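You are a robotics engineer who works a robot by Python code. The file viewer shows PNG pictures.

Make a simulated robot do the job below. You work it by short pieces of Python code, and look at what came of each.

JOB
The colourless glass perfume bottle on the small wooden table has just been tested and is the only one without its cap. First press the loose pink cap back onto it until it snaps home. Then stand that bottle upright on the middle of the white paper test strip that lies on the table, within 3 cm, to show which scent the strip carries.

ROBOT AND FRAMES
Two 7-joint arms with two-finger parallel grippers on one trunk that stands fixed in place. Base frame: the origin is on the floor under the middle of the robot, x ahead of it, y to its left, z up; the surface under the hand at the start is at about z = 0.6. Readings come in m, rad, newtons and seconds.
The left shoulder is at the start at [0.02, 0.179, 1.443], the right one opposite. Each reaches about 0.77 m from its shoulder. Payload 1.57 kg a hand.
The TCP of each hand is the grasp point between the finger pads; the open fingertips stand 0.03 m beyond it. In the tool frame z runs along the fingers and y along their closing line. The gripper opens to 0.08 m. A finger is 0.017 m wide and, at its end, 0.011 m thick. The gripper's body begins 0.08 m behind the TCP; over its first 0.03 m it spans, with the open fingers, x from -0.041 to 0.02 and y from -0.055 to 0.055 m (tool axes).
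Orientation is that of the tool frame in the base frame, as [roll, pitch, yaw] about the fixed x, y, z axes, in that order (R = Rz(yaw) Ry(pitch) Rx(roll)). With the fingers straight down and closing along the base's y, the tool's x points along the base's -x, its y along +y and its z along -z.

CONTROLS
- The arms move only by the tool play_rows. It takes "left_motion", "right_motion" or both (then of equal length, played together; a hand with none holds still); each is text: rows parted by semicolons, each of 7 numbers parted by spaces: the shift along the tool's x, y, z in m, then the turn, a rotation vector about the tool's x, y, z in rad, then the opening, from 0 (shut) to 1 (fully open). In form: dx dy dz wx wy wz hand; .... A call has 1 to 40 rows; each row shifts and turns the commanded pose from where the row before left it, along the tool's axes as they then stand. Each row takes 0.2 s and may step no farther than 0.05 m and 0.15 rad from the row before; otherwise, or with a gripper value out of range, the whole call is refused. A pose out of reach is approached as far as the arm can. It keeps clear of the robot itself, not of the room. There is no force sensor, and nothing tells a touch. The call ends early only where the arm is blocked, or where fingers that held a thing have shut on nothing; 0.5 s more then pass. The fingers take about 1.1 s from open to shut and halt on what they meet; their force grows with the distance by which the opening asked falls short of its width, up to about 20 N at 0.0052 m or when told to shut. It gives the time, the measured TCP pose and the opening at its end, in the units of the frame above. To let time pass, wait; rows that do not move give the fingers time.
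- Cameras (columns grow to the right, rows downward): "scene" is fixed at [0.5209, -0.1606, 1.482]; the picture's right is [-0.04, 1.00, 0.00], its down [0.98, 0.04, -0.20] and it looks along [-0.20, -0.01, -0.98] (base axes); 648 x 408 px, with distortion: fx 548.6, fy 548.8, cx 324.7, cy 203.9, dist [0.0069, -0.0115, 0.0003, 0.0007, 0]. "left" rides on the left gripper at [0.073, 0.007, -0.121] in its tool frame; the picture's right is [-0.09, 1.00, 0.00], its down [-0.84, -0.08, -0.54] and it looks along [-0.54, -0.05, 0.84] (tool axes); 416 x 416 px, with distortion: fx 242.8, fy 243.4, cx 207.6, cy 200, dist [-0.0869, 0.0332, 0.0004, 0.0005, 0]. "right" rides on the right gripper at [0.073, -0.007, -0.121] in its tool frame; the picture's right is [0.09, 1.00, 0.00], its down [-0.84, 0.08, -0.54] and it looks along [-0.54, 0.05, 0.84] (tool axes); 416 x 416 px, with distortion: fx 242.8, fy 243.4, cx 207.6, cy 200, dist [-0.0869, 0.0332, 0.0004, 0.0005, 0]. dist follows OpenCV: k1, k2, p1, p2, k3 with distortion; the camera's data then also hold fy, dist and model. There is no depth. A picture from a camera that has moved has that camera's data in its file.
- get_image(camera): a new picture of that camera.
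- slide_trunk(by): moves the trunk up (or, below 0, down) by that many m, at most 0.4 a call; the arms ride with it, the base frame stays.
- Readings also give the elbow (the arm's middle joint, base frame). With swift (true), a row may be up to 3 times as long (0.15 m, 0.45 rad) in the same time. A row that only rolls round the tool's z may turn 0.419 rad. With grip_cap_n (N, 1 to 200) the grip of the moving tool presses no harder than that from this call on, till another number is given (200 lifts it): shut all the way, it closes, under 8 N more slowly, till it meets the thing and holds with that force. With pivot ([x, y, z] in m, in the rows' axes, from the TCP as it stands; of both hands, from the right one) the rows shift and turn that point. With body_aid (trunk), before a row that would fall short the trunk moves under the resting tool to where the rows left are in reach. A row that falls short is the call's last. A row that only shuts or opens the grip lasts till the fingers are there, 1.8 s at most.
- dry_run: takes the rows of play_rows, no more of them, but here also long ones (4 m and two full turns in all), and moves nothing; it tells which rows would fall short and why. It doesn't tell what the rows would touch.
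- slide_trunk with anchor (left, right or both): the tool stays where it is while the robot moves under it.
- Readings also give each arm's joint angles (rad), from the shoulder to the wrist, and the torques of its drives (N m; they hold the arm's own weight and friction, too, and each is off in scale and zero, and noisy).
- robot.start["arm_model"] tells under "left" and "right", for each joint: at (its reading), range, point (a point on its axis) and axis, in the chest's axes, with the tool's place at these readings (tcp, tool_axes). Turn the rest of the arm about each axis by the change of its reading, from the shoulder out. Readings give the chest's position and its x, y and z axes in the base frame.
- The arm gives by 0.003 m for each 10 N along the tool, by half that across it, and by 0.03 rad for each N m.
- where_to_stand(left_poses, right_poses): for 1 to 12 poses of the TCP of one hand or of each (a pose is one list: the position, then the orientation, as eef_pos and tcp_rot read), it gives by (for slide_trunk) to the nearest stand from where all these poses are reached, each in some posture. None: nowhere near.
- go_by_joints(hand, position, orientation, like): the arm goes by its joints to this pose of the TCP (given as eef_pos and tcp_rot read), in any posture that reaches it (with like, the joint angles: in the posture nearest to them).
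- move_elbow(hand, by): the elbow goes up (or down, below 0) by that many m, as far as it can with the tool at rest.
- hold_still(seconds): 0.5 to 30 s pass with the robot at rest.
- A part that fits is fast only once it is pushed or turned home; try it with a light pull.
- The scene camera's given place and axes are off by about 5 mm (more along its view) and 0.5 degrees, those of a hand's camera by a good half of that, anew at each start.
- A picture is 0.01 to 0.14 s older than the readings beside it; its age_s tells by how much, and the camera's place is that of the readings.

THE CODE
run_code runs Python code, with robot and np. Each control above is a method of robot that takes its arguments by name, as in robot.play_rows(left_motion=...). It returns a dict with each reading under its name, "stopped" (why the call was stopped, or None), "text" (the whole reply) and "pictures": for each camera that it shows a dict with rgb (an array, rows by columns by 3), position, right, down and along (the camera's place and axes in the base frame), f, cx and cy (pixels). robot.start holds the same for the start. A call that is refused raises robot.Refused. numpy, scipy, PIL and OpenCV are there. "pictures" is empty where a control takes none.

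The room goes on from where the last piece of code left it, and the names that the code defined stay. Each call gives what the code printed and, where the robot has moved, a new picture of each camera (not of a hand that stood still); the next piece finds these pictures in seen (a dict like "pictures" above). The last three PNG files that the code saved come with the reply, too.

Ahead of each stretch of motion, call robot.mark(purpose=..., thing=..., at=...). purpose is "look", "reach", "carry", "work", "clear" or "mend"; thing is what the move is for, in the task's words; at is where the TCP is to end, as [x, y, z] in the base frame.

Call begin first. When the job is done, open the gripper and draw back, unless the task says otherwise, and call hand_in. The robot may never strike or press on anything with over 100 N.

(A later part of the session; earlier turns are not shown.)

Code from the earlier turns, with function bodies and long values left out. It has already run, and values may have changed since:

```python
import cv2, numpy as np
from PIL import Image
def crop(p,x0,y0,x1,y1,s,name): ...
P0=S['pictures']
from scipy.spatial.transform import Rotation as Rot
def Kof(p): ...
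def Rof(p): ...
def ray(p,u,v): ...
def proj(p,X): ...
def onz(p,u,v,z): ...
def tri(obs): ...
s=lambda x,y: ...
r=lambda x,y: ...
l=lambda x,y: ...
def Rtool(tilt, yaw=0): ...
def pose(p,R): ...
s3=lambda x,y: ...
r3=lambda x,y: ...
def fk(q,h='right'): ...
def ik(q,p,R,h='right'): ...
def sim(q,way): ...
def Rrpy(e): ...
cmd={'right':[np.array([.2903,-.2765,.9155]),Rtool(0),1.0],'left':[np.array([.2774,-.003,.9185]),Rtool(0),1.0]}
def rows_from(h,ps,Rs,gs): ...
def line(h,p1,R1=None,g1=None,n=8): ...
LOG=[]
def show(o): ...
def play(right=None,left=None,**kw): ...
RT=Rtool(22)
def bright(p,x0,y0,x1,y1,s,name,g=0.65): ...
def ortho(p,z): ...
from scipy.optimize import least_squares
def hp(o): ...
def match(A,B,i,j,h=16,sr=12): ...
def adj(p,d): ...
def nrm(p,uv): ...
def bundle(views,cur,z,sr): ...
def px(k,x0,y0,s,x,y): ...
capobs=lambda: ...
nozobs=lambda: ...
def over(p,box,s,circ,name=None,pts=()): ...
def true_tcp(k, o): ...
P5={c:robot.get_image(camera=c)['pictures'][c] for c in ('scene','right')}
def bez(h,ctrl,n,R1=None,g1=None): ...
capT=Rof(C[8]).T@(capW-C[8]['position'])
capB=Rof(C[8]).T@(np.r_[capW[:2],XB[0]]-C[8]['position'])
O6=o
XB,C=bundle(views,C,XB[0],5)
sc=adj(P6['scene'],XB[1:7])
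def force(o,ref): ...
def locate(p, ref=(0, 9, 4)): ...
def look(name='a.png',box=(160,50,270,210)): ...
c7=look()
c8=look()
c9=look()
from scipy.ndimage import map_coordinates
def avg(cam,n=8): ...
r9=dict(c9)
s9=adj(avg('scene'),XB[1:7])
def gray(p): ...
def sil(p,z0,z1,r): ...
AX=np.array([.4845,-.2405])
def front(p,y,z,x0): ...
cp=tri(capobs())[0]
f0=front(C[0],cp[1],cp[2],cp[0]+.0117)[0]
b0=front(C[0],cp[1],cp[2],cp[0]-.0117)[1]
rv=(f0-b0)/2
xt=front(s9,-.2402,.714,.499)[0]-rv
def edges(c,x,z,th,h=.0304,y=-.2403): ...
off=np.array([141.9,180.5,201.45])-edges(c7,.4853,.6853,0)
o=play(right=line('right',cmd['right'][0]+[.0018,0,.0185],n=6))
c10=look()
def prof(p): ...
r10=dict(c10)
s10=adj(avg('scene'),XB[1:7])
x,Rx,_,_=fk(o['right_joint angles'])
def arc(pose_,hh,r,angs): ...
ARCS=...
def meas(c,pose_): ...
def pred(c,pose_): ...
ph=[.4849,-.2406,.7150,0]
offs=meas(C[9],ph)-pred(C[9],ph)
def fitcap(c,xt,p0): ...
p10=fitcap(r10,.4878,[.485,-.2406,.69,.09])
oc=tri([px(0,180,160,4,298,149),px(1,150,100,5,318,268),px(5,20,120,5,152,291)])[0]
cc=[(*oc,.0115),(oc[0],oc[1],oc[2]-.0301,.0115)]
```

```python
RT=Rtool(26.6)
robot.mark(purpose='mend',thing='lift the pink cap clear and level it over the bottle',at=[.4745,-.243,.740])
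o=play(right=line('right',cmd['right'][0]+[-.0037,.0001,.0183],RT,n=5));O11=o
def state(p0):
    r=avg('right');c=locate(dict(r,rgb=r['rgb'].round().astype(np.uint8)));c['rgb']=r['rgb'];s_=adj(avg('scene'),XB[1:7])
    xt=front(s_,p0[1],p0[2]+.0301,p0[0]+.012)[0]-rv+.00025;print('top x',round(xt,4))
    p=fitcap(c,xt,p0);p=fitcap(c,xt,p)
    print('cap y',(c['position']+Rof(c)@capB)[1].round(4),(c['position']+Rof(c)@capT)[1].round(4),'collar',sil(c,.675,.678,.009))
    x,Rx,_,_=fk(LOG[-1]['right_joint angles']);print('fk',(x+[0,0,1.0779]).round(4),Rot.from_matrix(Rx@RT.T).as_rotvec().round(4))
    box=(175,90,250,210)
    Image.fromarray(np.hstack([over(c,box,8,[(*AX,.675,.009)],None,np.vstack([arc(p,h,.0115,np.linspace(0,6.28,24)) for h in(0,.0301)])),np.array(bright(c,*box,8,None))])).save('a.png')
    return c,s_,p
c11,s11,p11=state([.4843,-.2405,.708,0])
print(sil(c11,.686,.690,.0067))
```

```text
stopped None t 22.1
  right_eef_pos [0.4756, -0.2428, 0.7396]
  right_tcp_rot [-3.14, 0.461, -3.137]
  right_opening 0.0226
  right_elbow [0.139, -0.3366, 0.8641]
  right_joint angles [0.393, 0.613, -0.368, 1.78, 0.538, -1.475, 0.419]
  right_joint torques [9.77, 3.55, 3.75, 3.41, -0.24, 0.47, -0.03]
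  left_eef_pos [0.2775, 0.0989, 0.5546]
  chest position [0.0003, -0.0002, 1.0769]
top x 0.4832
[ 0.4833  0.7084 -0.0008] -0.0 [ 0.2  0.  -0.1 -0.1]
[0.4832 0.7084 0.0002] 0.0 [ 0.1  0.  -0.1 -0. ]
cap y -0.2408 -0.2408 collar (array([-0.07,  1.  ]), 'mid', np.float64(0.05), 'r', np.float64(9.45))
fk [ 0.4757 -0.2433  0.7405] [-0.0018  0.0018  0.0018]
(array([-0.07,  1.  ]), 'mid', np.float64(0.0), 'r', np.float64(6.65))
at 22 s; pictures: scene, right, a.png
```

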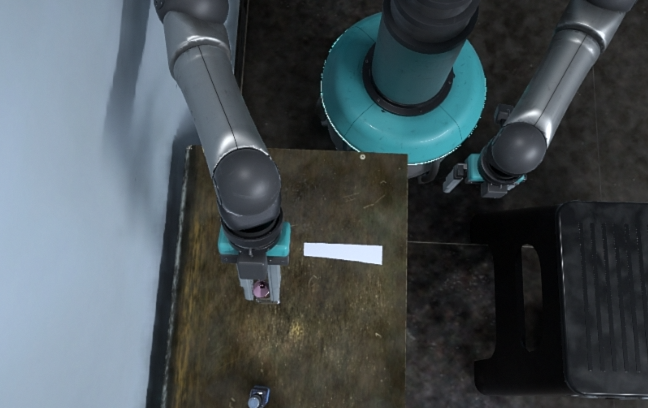

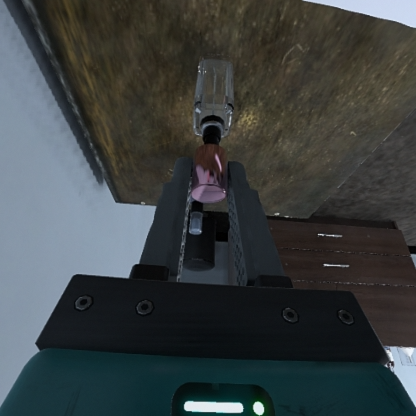

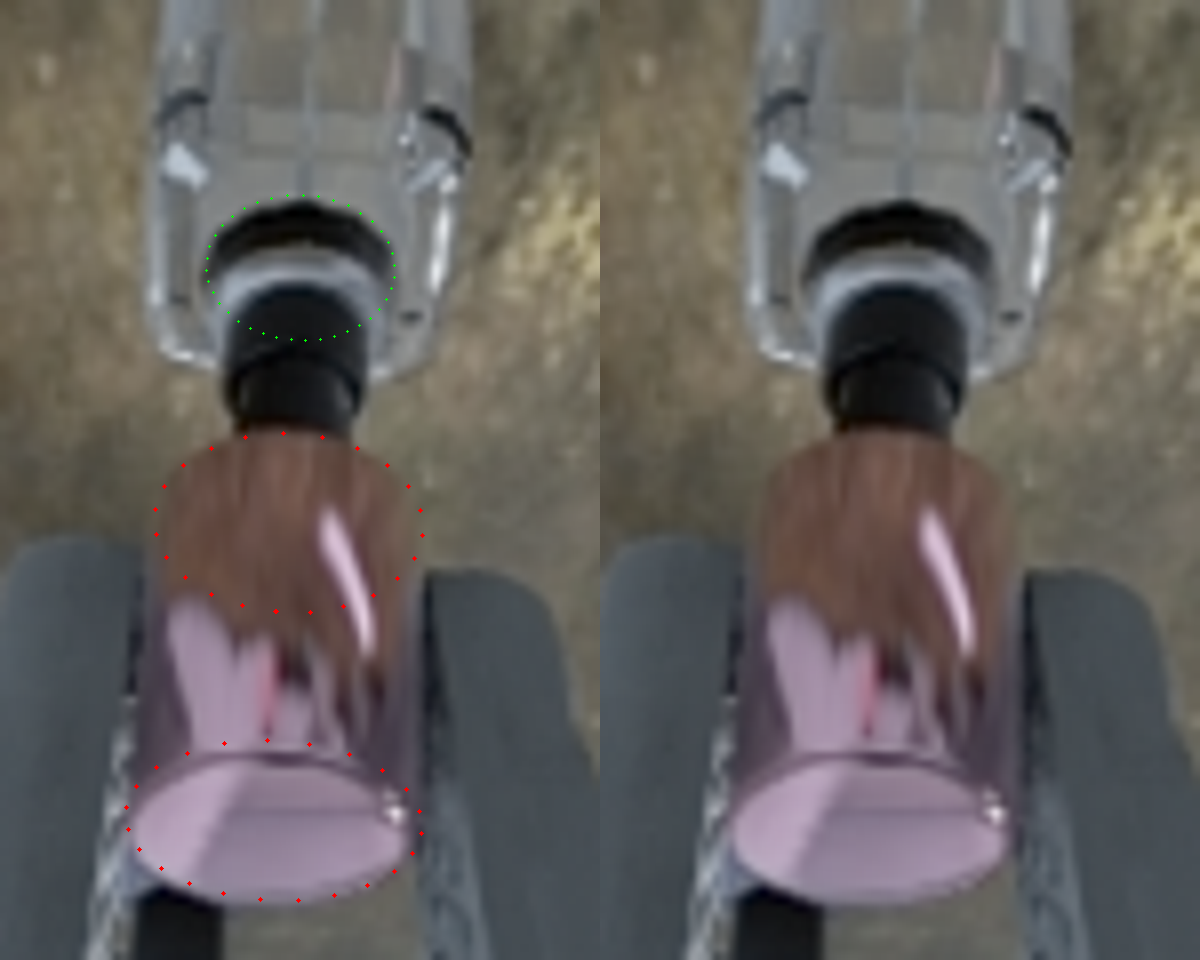

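```python
def rimpts(p,x,y,z,angs):
    a=np.asarray(p['rgb'],float);im=a[...,0]+a[...,2];out=[]
    rr=np.arange(.0088,.0142,.00005)
    for t in np.radians(angs):
        uv=proj(p,np.c_[x+rr*np.cos(t),y+rr*np.sin(t),np.full(len(rr),z)])
        pr=map_coordinates(im,[uv[:,1],uv[:,0]],order=3);r_=rr[np.gradient(pr).argmin()]
        out.append([x+r_*np.cos(t),y+r_*np.sin(t)])
    return np.array(out)
Q=rimpts(C[0],.5525,-.3076,.632,np.arange(0,360,8))
so=least_squares(lambda v:(np.linalg.norm(Q-v[:2],axis=1)-v[2])/.0003,[.5525,-.3076,.0115],loss='cauchy');print(so.x);r0=so.x[2]
def topx(p,x,y,z):
    Q=rimpts(p,x,y,z,np.arange(-50,51,4))
    xs=Q[:,0]-np.sqrt(np.maximum(r0**2-(Q[:,1]-y)**2,0));return np.median(xs).round(4),np.mean(np.sort(xs)[3:-3]).round(4),xs.std().round(4)
print('table',topx(C[0],.5525,so.x[1],.632))
print('grasped',topx(adj(P5['scene'],XB[1:7]),.5525,-.3066,.632))
for nm,p,x,y,z in(('hover',sc,.485,-.2406,.7451),('9',s9,.4877,-.2402,.7145),('10',s10,.4877,-.2406,.719),('11',s11,.4838,-.2408,.7385)): print(nm,topx(p,x,y,z))
# carry pose 10 over to now through the hand camera
b=Rof(c11)@Rof(r10).T@(np.array(p10[:3])-r10['position'])+c11['position'];print(b)
Image.fromarray(np.hstack([over(sc,(245,272,285,312),12,[(.4849,-.2406,.7451,.0117)]),over(s10,(245,272,285,312),12,[(.4877,-.2406,.719,.0117)]),over(s11,(245,272,285,312),12,[(.4838,-.2408,.7385,.0117)])])).save('a.png')
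over(C[0],(250,275,285,310),24,[(*AX,.705,.0054),(*AX,.682,.009)],'b.png')
```

```text
[ 0.55240439 -0.30790856  0.01140749]
table (np.float64(0.5524), np.float64(0.5524), np.float64(0.0001))
grasped (np.float64(0.5523), np.float64(0.5523), np.float64(0.0003))
hover (np.float64(0.4848), np.float64(0.4849), np.float64(0.0005))
9 (np.float64(0.4877), np.float64(0.4877), np.float64(0.0002))
10 (np.float64(0.4873), np.float64(0.4873), np.float64(0.0006))
11 (np.float64(0.4836), np.float64(0.4836), np.float64(0.0006))
[ 0.48424024 -0.24070692  0.70762231]
at 22 s; pictures: a.png, b.png
```

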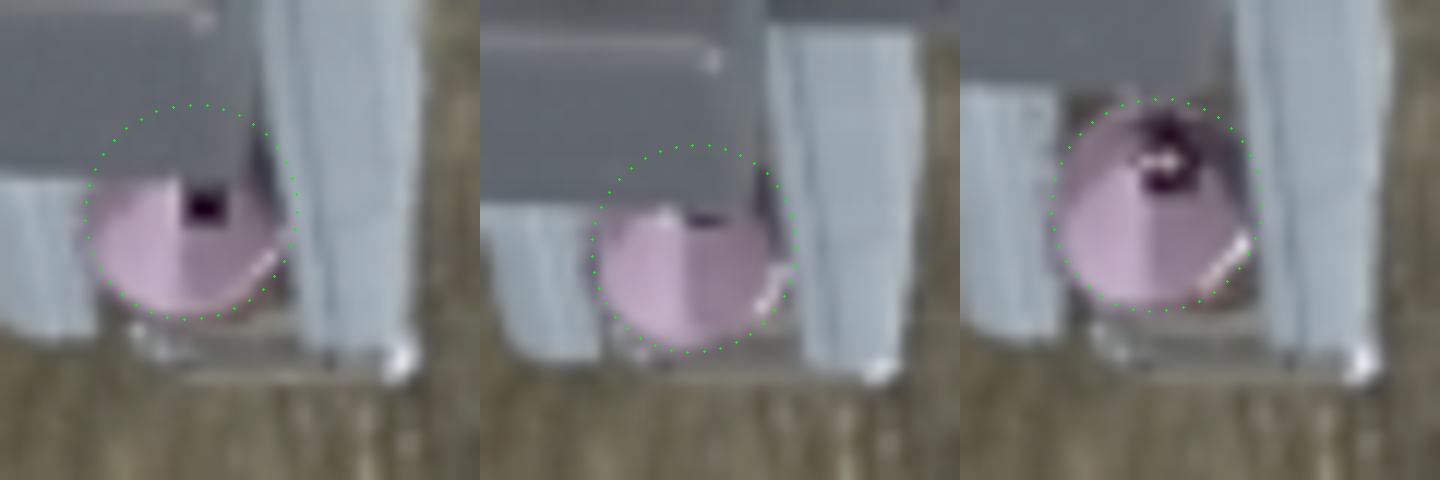

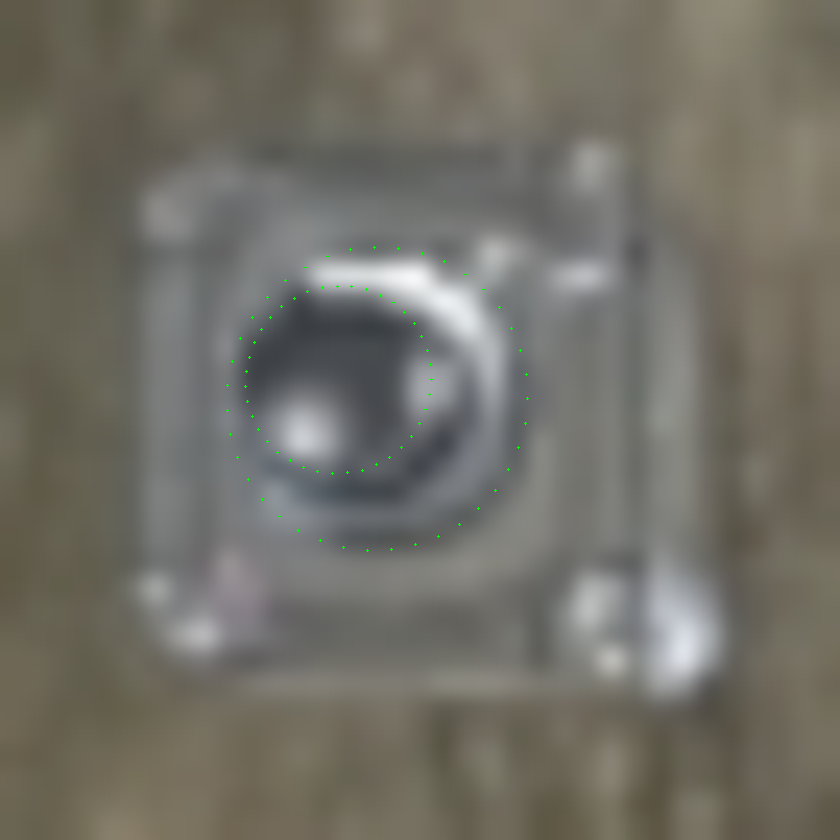

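```python
capB=Rof(c11).T@(np.array([.4837,-.2408,.708])-c11['position']);capT=Rof(c11).T@(np.array([.4837,-.2408,.7381])-c11['position'])
robot.mark(purpose='work',thing='press the pink cap home on the colourless perfume bottle',at=[.476,-.243,.711])
o=play(right=bez('right',[(.0005,.0002,-.016),(.0005,.0002,-.024),(.0005,.0002,-.030)],9));print(force(o,O6))
c12=look('b.png')
cb=c12['position']+Rof(c12)@capB
c12,s12,p12=state([*cb,0]);print(topx(s12,cb[0],cb[1],cb[2]+.0301))
```

```text
stopped None t 23.9
  right_eef_pos [0.4753, -0.2422, 0.7115]
  right_tcp_rot [-3.137, 0.463, -3.136]
  right_opening 0.0226
  right_elbow [0.1326, -0.3315, 0.8581]
  right_joint angles [0.36, 0.593, -0.386, 1.721, 0.504, -1.391, 0.405]
  right_joint torques [8.06, 3.62, 3.34, 3.32, -0.07, 0.34, -0.03]
  left_eef_pos [0.2775, 0.099, 0.5546]
  chest position [0.0003, -0.0002, 1.0769]
[-1.3 -0.3  3.1]
cap (if it has not slid) top [ 0.4842 -0.2403  0.7096] bottom [ 0.4843 -0.2403  0.6795]
top x 0.4851
[ 0.4849  0.6791 -0.0016] -0.1 [ 1.4  0.2 -0.8 -0.6]
[ 0.4849  0.6791 -0.0023] -0.1 [ 1.5  0.2 -0.9 -0.7]
cap y -0.2403 -0.2403 collar (array([-0.06,  1.  ]), 'mid', np.float64(1.17), 'r', np.float64(9.02))
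fk [ 0.4763 -0.2421  0.7122] [-0.003  -0.0002  0.0042]
(np.float64(0.4847), np.float64(0.4846), np.float64(0.0005))
at 24 s; pictures: scene, right, b.png, a.png
```

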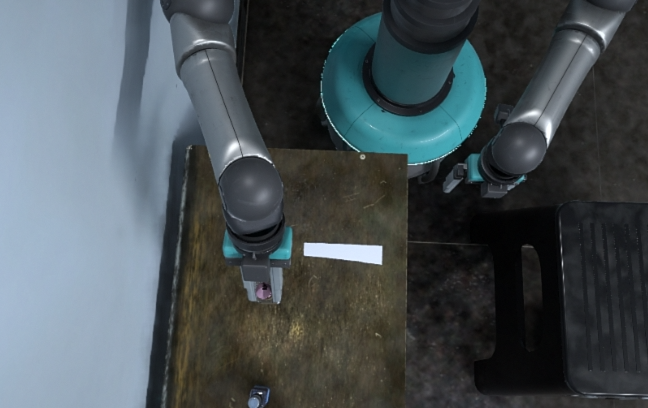

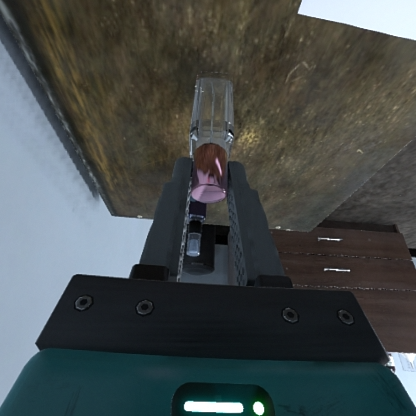

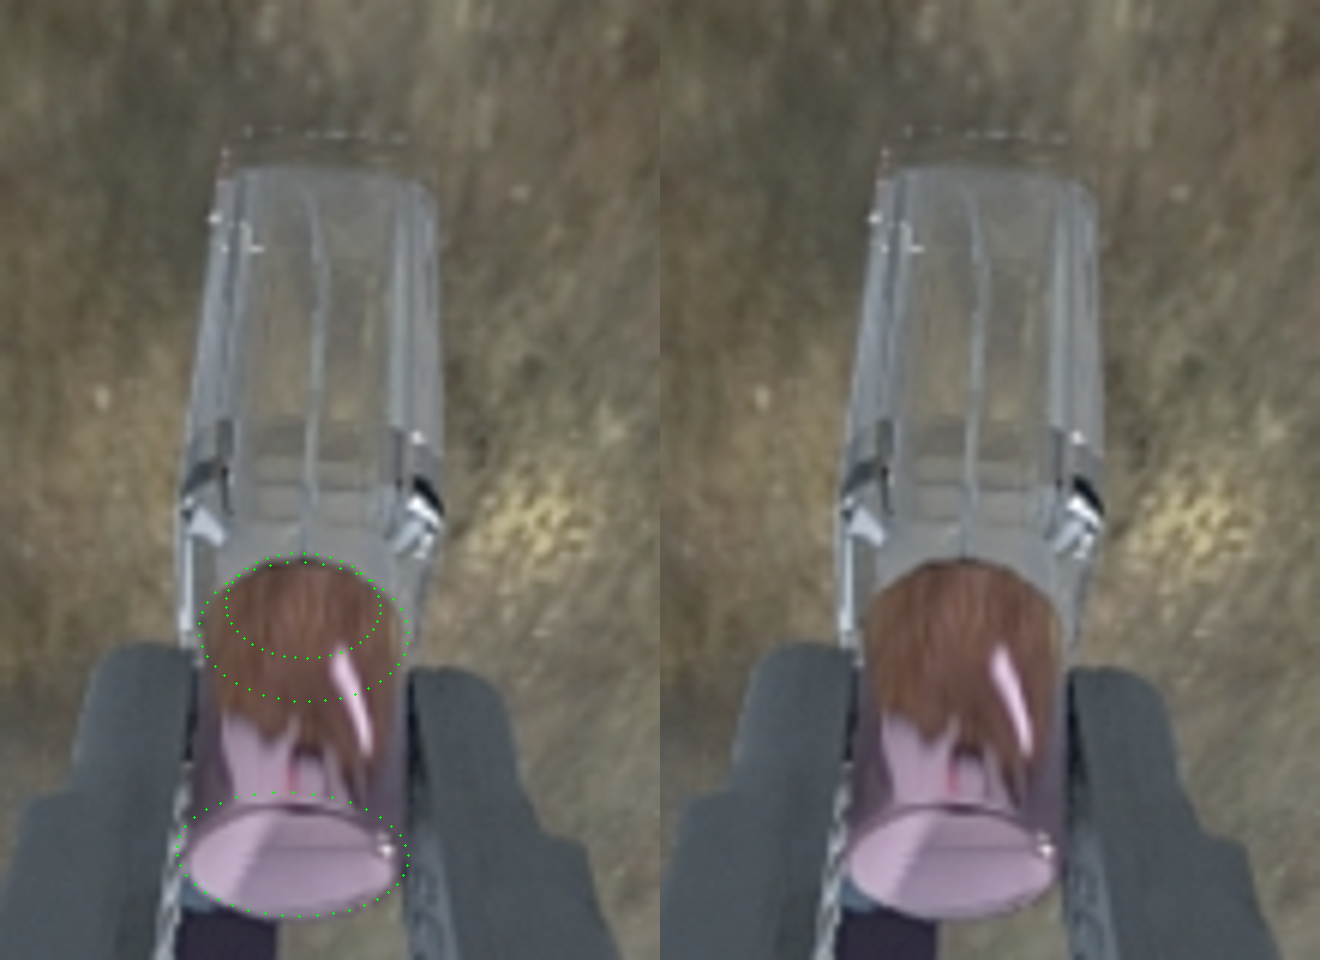

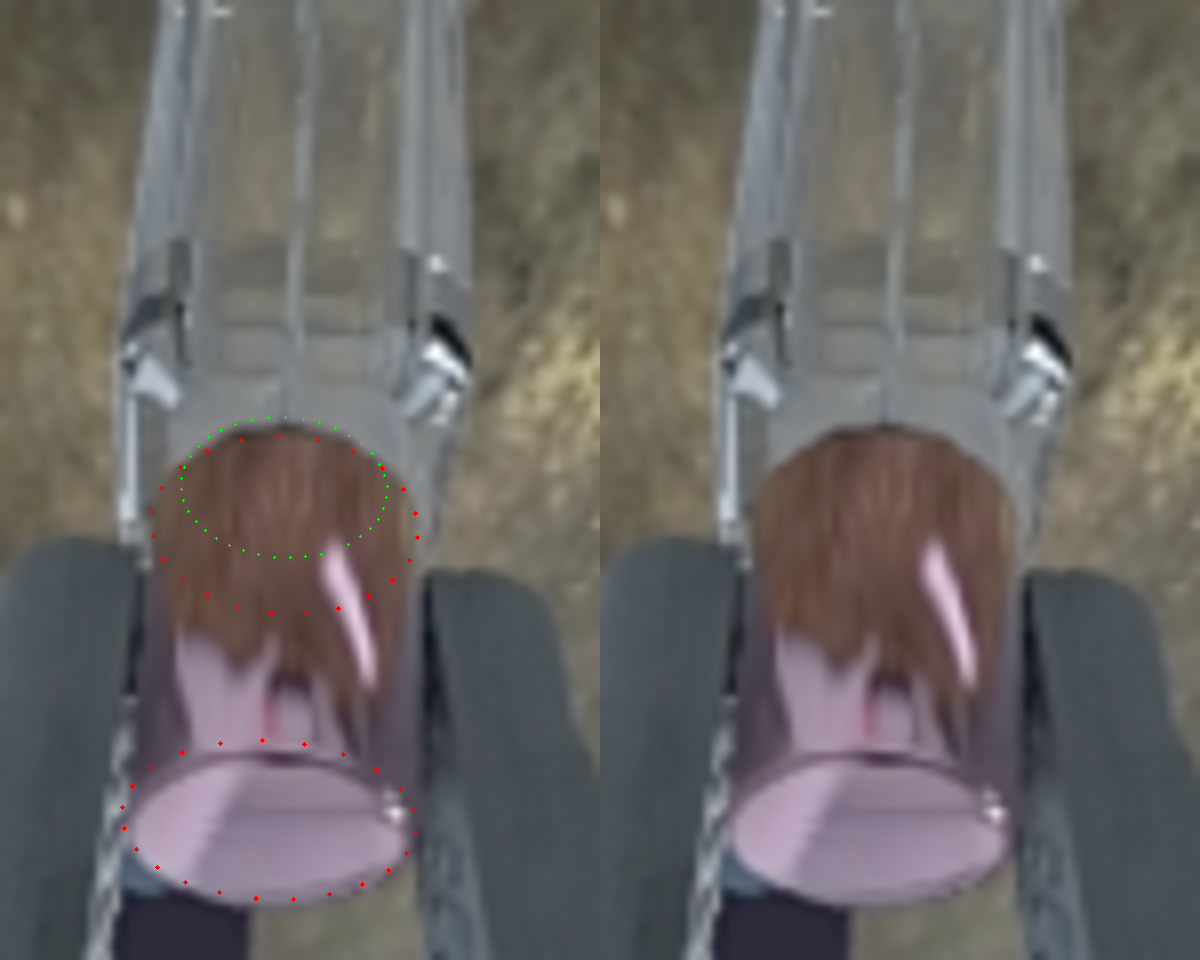

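```python
robot.mark(purpose='work',thing='press the pink cap home on the colourless perfume bottle',at=[.4755,-.2425,.708])
o=play(right=line('right',cmd['right'][0]+[-.0008,0,-.014],n=7));print(force(o,O11))
c13=look('b.png')
cb=c13['position']+Rof(c13)@capB
c13,s13,p13=state([*cb,0]);print(topx(s13,cb[0],cb[1],cb[2]+.0301))
```

```text
stopped None t 25.4
  right_eef_pos [0.4749, -0.2423, 0.7111]
  right_tcp_rot [-3.14, 0.476, -3.137]
  right_opening 0.0227
  right_elbow [0.1314, -0.335, 0.8548]
  right_joint angles [0.349, 0.592, -0.384, 1.717, 0.497, -1.368, 0.403]
  right_joint torques [-0.52, 2.74, -1.29, -2.28, 0.51, -0.82, 0.03]
  left_eef_pos [0.2768, 0.0996, 0.5527]
  chest position [-0.0009, 0.0014, 1.0784]
[-3.3 -0.7 22.7]
cap (if it has not slid) top [ 0.4847 -0.2404  0.7084] bottom [ 0.4851 -0.2404  0.6783]
top x 0.485
[ 0.4853  0.6783 -0.0124] -0.7 [ 0.3  0.  -0.2 -0.1]
[ 0.4853  0.6783 -0.012 ] -0.7 [ 0.3  0.  -0.2 -0.1]
cap y -0.2404 -0.2404 collar (array([-0.06,  1.  ]), 'mid', np.float64(0.3), 'r', np.float64(9.65))
fk [ 0.4768 -0.2425  0.7088] [-0.0011 -0.0111  0.0048]
(np.float64(0.4848), np.float64(0.4848), np.float64(0.0002))
at 25 s; pictures: scene, b.png, a.png
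```

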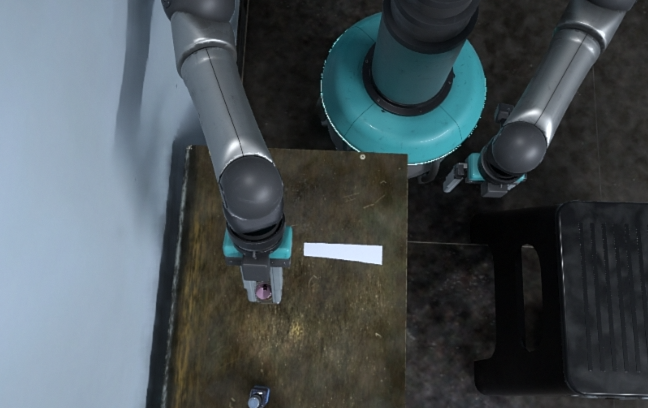

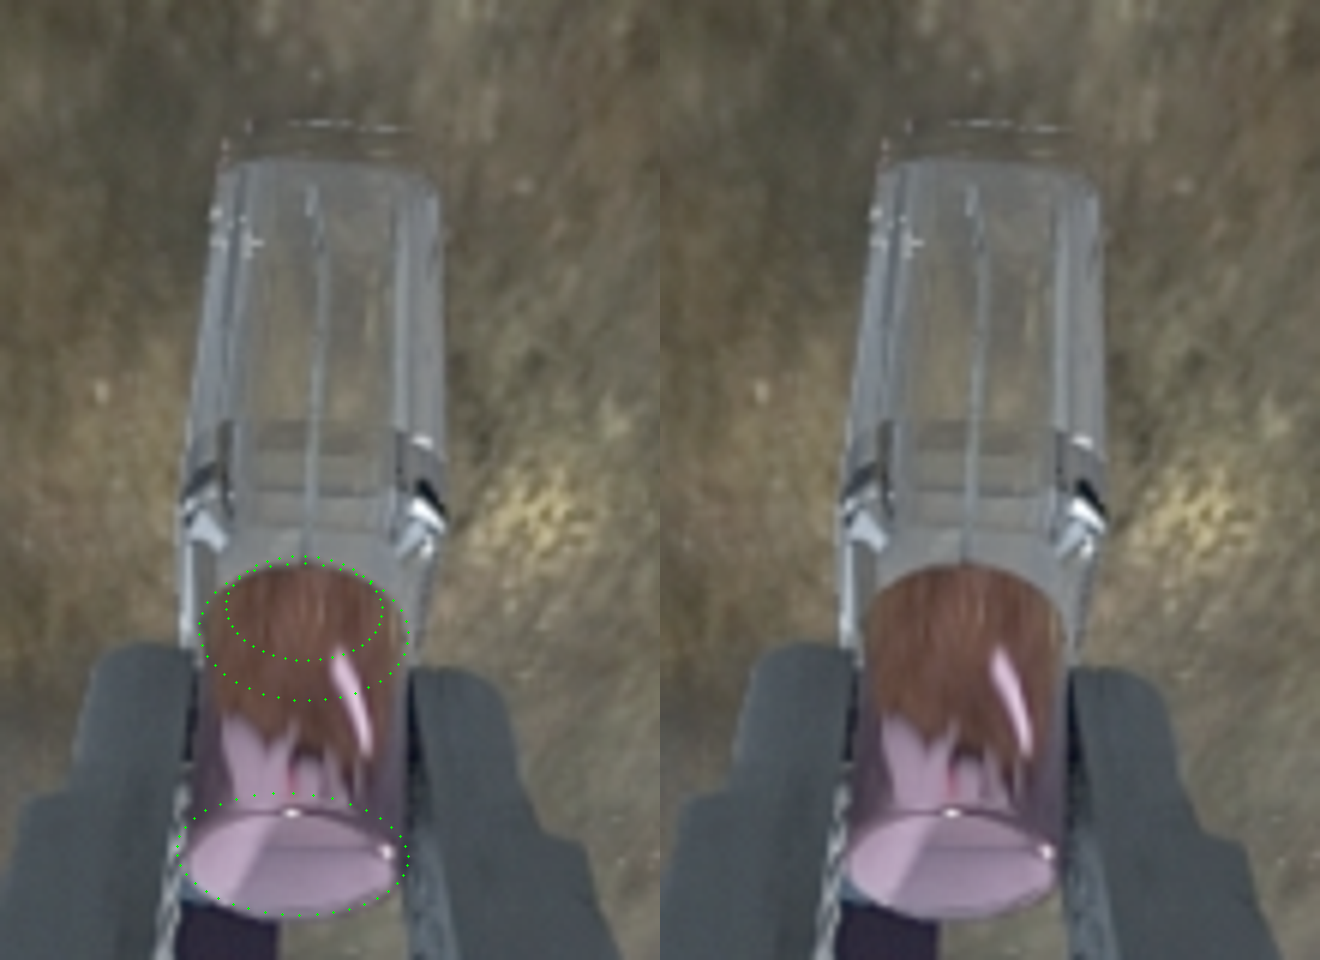

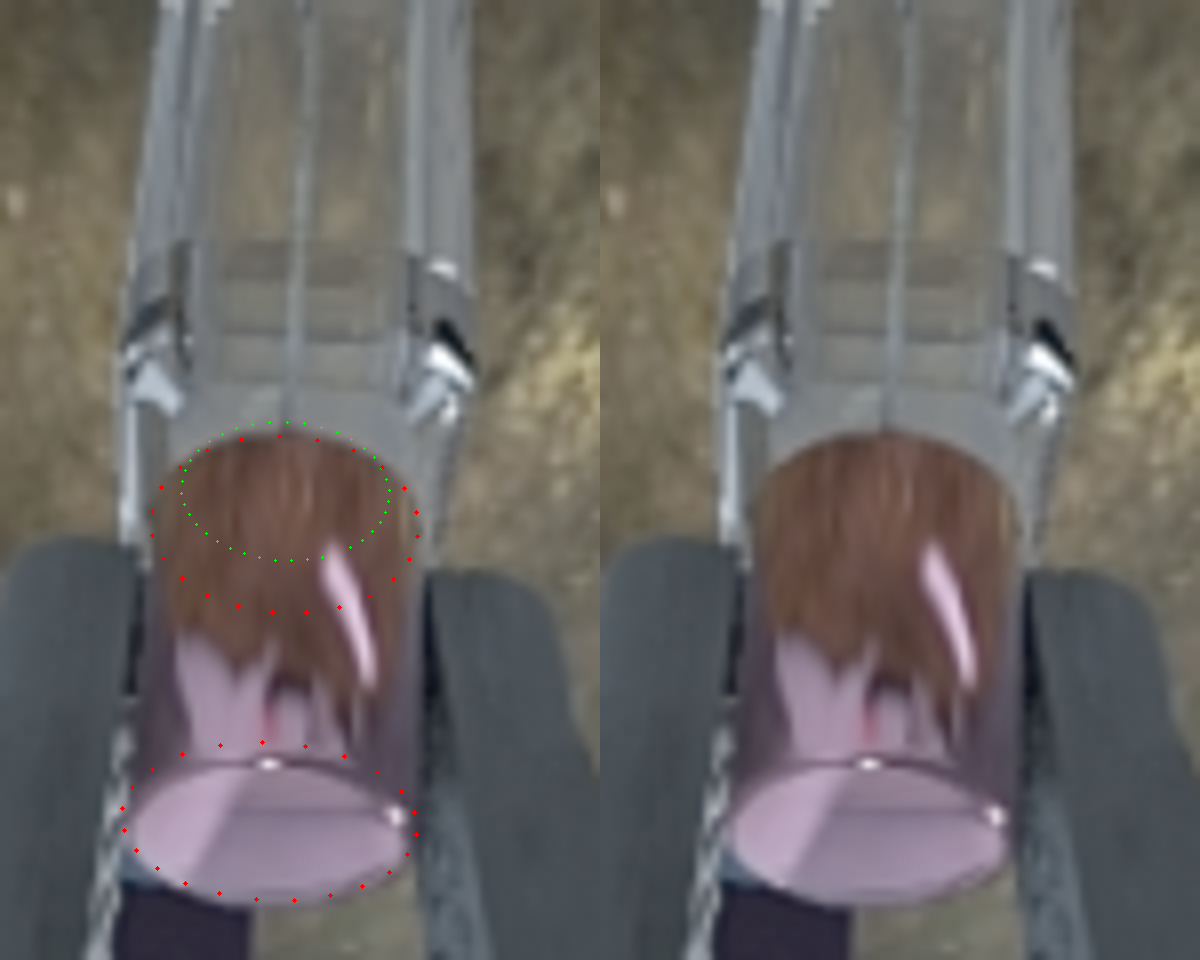

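```python
robot.mark(purpose='work',thing='light pull on the pink cap',at=[.4755,-.2425,.718])
o=play(right=line('right',cmd['right'][0]+[.0008,0,.022],n=7));print(force(o,O11))
c14=look('b.png')
box=(165,55,260,210)
Image.fromarray(np.hstack([np.array(bright(c,*box,5,None)) for c in (c12,c13,c14)])).save('a.png')
```

```text
stopped None t 27.2
  right_eef_pos [0.4756, -0.2419, 0.7187]
  right_tcp_rot [-3.139, 0.461, -3.135]
  right_opening 0.0226
  right_elbow [0.1321, -0.3333, 0.8587]
  right_joint angles [0.367, 0.597, -0.382, 1.735, 0.513, -1.414, 0.408]
  right_joint torques [9.9, 3.87, 4.04, 3.68, -0.23, 0.54, -0.04]
  left_eef_pos [0.2781, 0.0993, 0.5533]
  chest position [0.001, 0.0003, 1.0777]
[ 0.2 -0.  -0.9]
cap (if it has not slid) top [ 0.484  -0.2403  0.7163] bottom [ 0.484  -0.2403  0.6862]
at 27 s; pictures: scene, right, b.png, a.png
```

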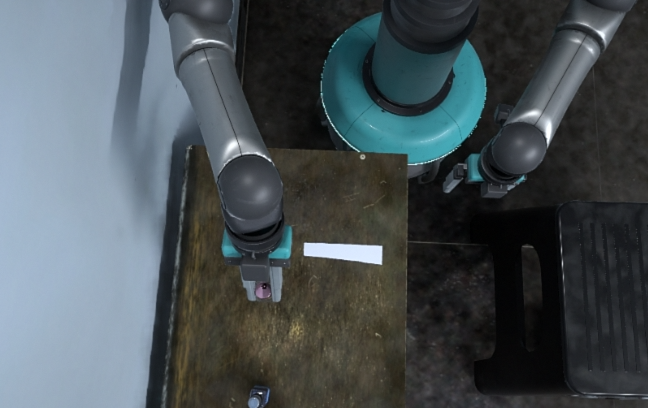

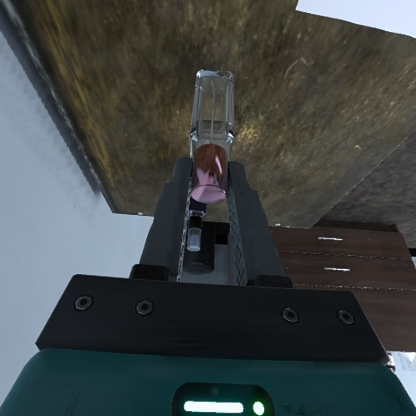

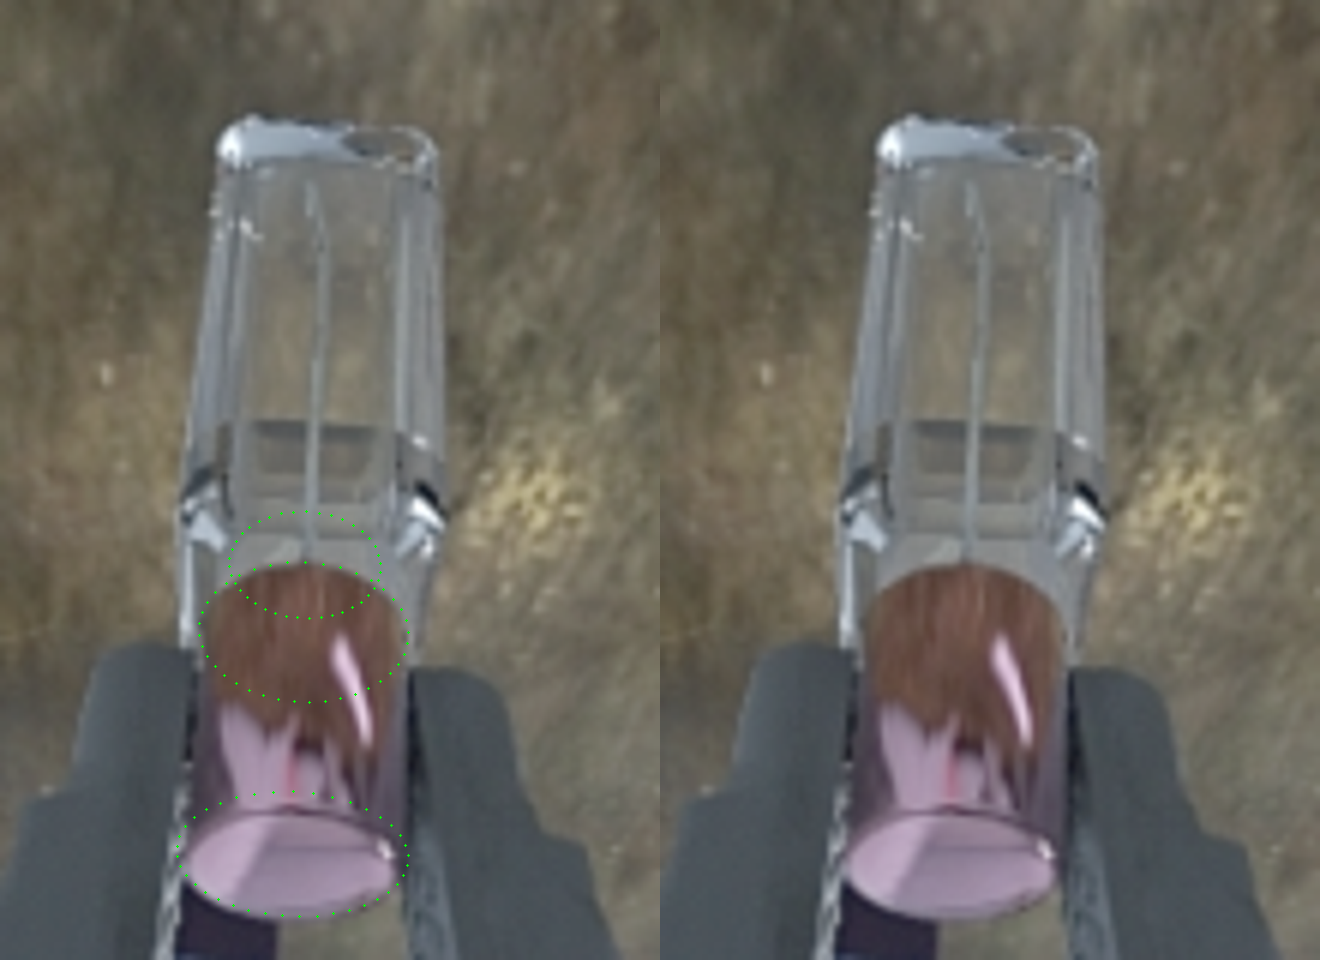

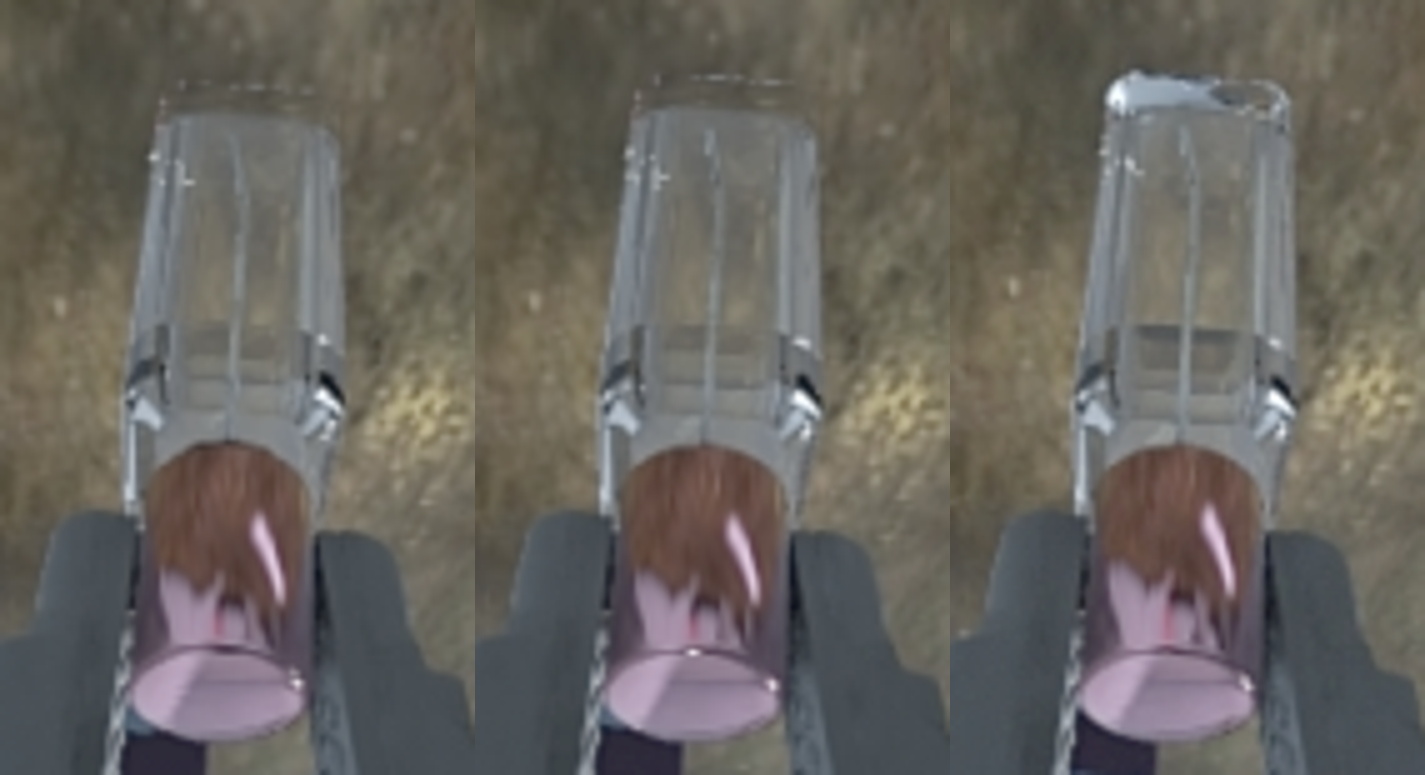

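```python
RT=Rtool(27.2)
d=np.array([-.0708,.1123,0])
mv=bez('right',[(0,0,.022),d*.5+[0,0,.03],d+[0,0,.022],d+[0,0,.004],d+[0,0,-.0086]],14,RT)
t=robot.dry_run(right_motion=mv[0])['text'];print(t)
if 'every row' in t:
    robot.mark(purpose='carry',thing='capped colourless perfume bottle to the middle of the white paper test strip',at=[.405,-.130,.711])
    o=play(right=mv)
    c15=look('b.png',(150,40,280,210))
    print(force(o,O11))
```

```text
every row is in reach
stopped None t 30.2
  right_eef_pos [0.4062, -0.1299, 0.7104]
  right_tcp_rot [-3.141, 0.472, -3.135]
  right_opening 0.0226
  right_elbow [0.1089, -0.2956, 0.8253]
  right_joint angles [0.251, 0.466, -0.581, 2.026, 0.25, -1.573, 0.688]
  right_joint torques [6.69, 1.52, 2.7, 3.63, -0.28, 0.36, -0.01]
  left_eef_pos [0.278, 0.0993, 0.5531]
  chest position [0.0009, 0.0003, 1.0779]
cap (if it has not slid) top [ 0.4137 -0.129   0.7091] bottom [ 0.4139 -0.1289  0.679 ]
[ 0.5 -0.7  1.8]
at 30 s; pictures: scene, right, b.png
```

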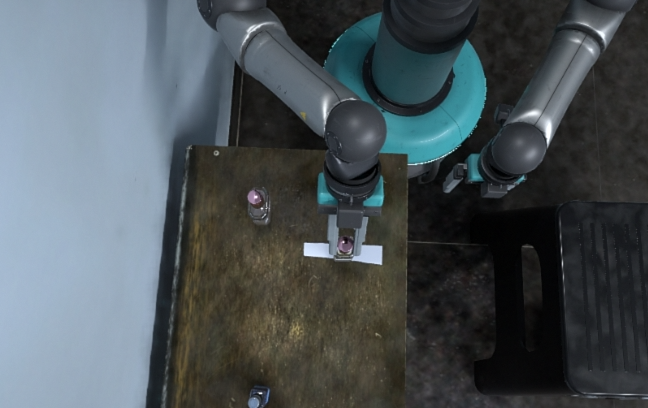

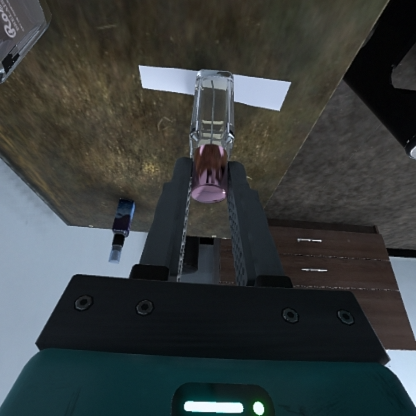

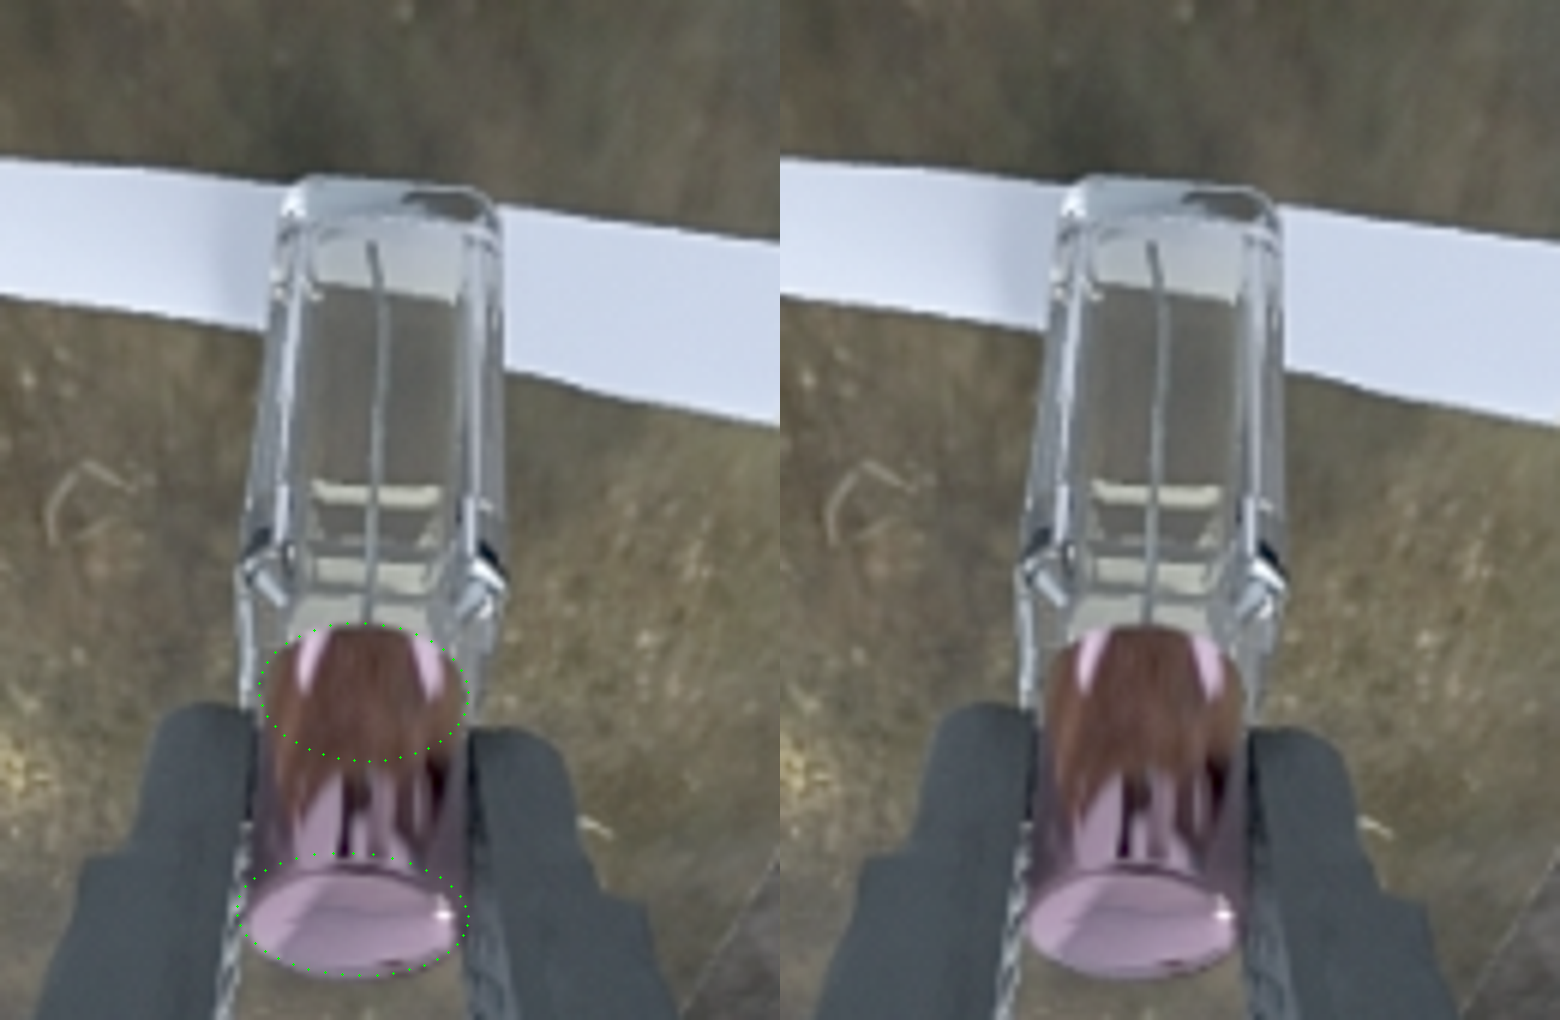

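```python
tgt=cmd['right'][0]+[-.02,0,.095]
print(robot.dry_run(right_motion=line('right',tgt,n=6)[0])['text'])
robot.mark(purpose='clear',thing='capped colourless perfume bottle',at=[.386,-.130,.805])
o=robot.play_rows(right_motion='0 0 0 0 0 0 0.7');cmd['right'][2]=.7;print(o['right_opening'],o['stopped'])
if o['right_opening']>.045:
    o=play(right=line('right',tgt,g1=1.0,n=6))
sF=adj(avg('scene',4),XB[1:7]);rF=locate(robot.get_image(camera='right')['pictures']['right'])
Image.fromarray(np.hstack([np.array(bright(p,230,170,400,408,4,None)) for p in (P0['scene'],sF)])).save('a.png')
over(rF,(140,0,290,150),6,[(.4137,-.129,.7091,.0117),(.4137,-.129,.679,.0117)],'b.png')
print(topx(sF,.4137,-.129,.7091))
```

```text
every row is in reach
0.0555 None
stopped None t 32.6
  right_eef_pos [0.3837, -0.1298, 0.8031]
  right_tcp_rot [-3.141, 0.476, -3.136]
  right_opening 0.0786
  right_elbow [0.1376, -0.2959, 0.8352]
  right_joint angles [0.365, 0.454, -0.508, 2.278, 0.36, -1.923, 0.714]
  right_joint torques [8.33, 0.84, 2.35, 2.91, -0.29, 0.22, 0.01]
  left_eef_pos [0.278, 0.0992, 0.5531]
  chest position [0.0009, 0.0003, 1.0779]
(np.float64(0.413), np.float64(0.413), np.float64(0.0014))
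at 33 s; pictures: scene, right, a.png, b.png
```

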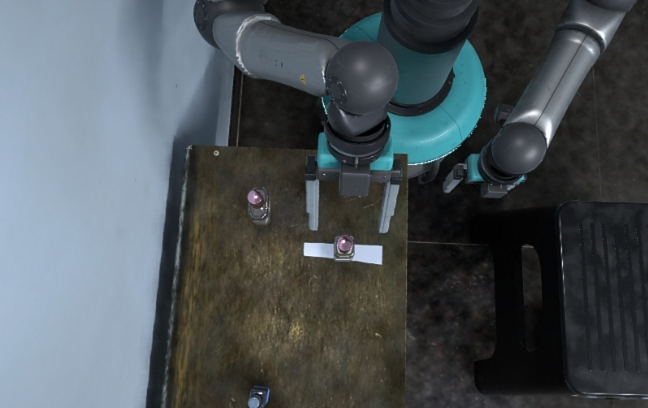

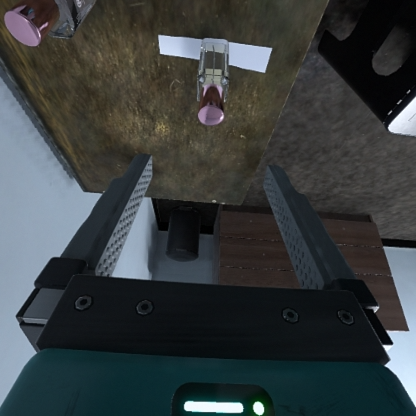

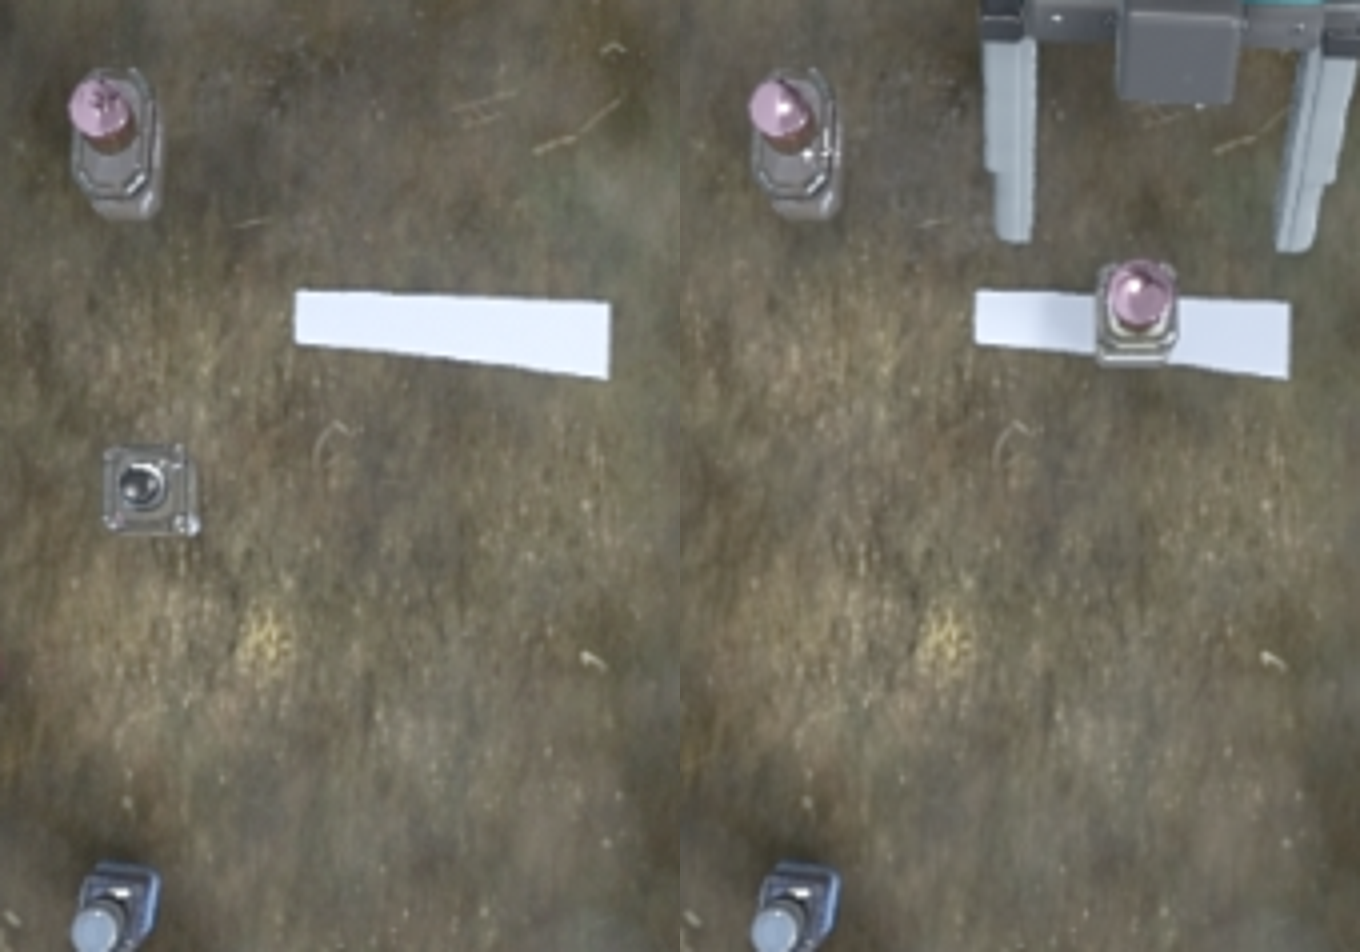

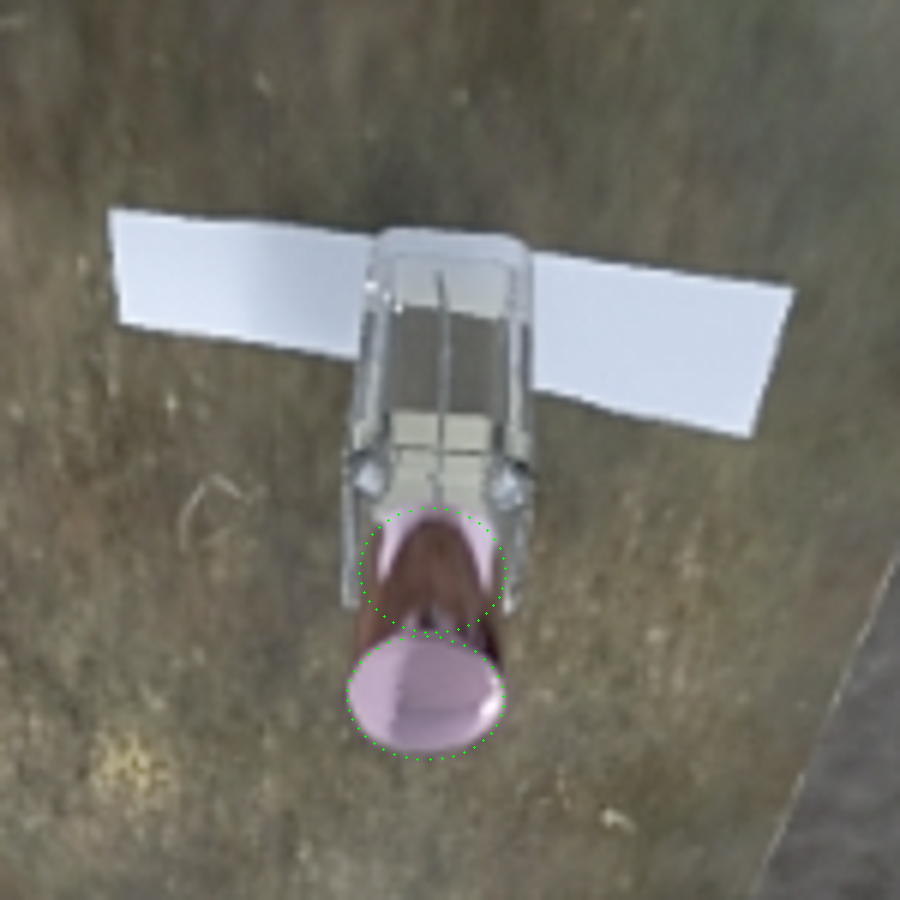

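Request:
hand_in()

```text
Handed in.
```

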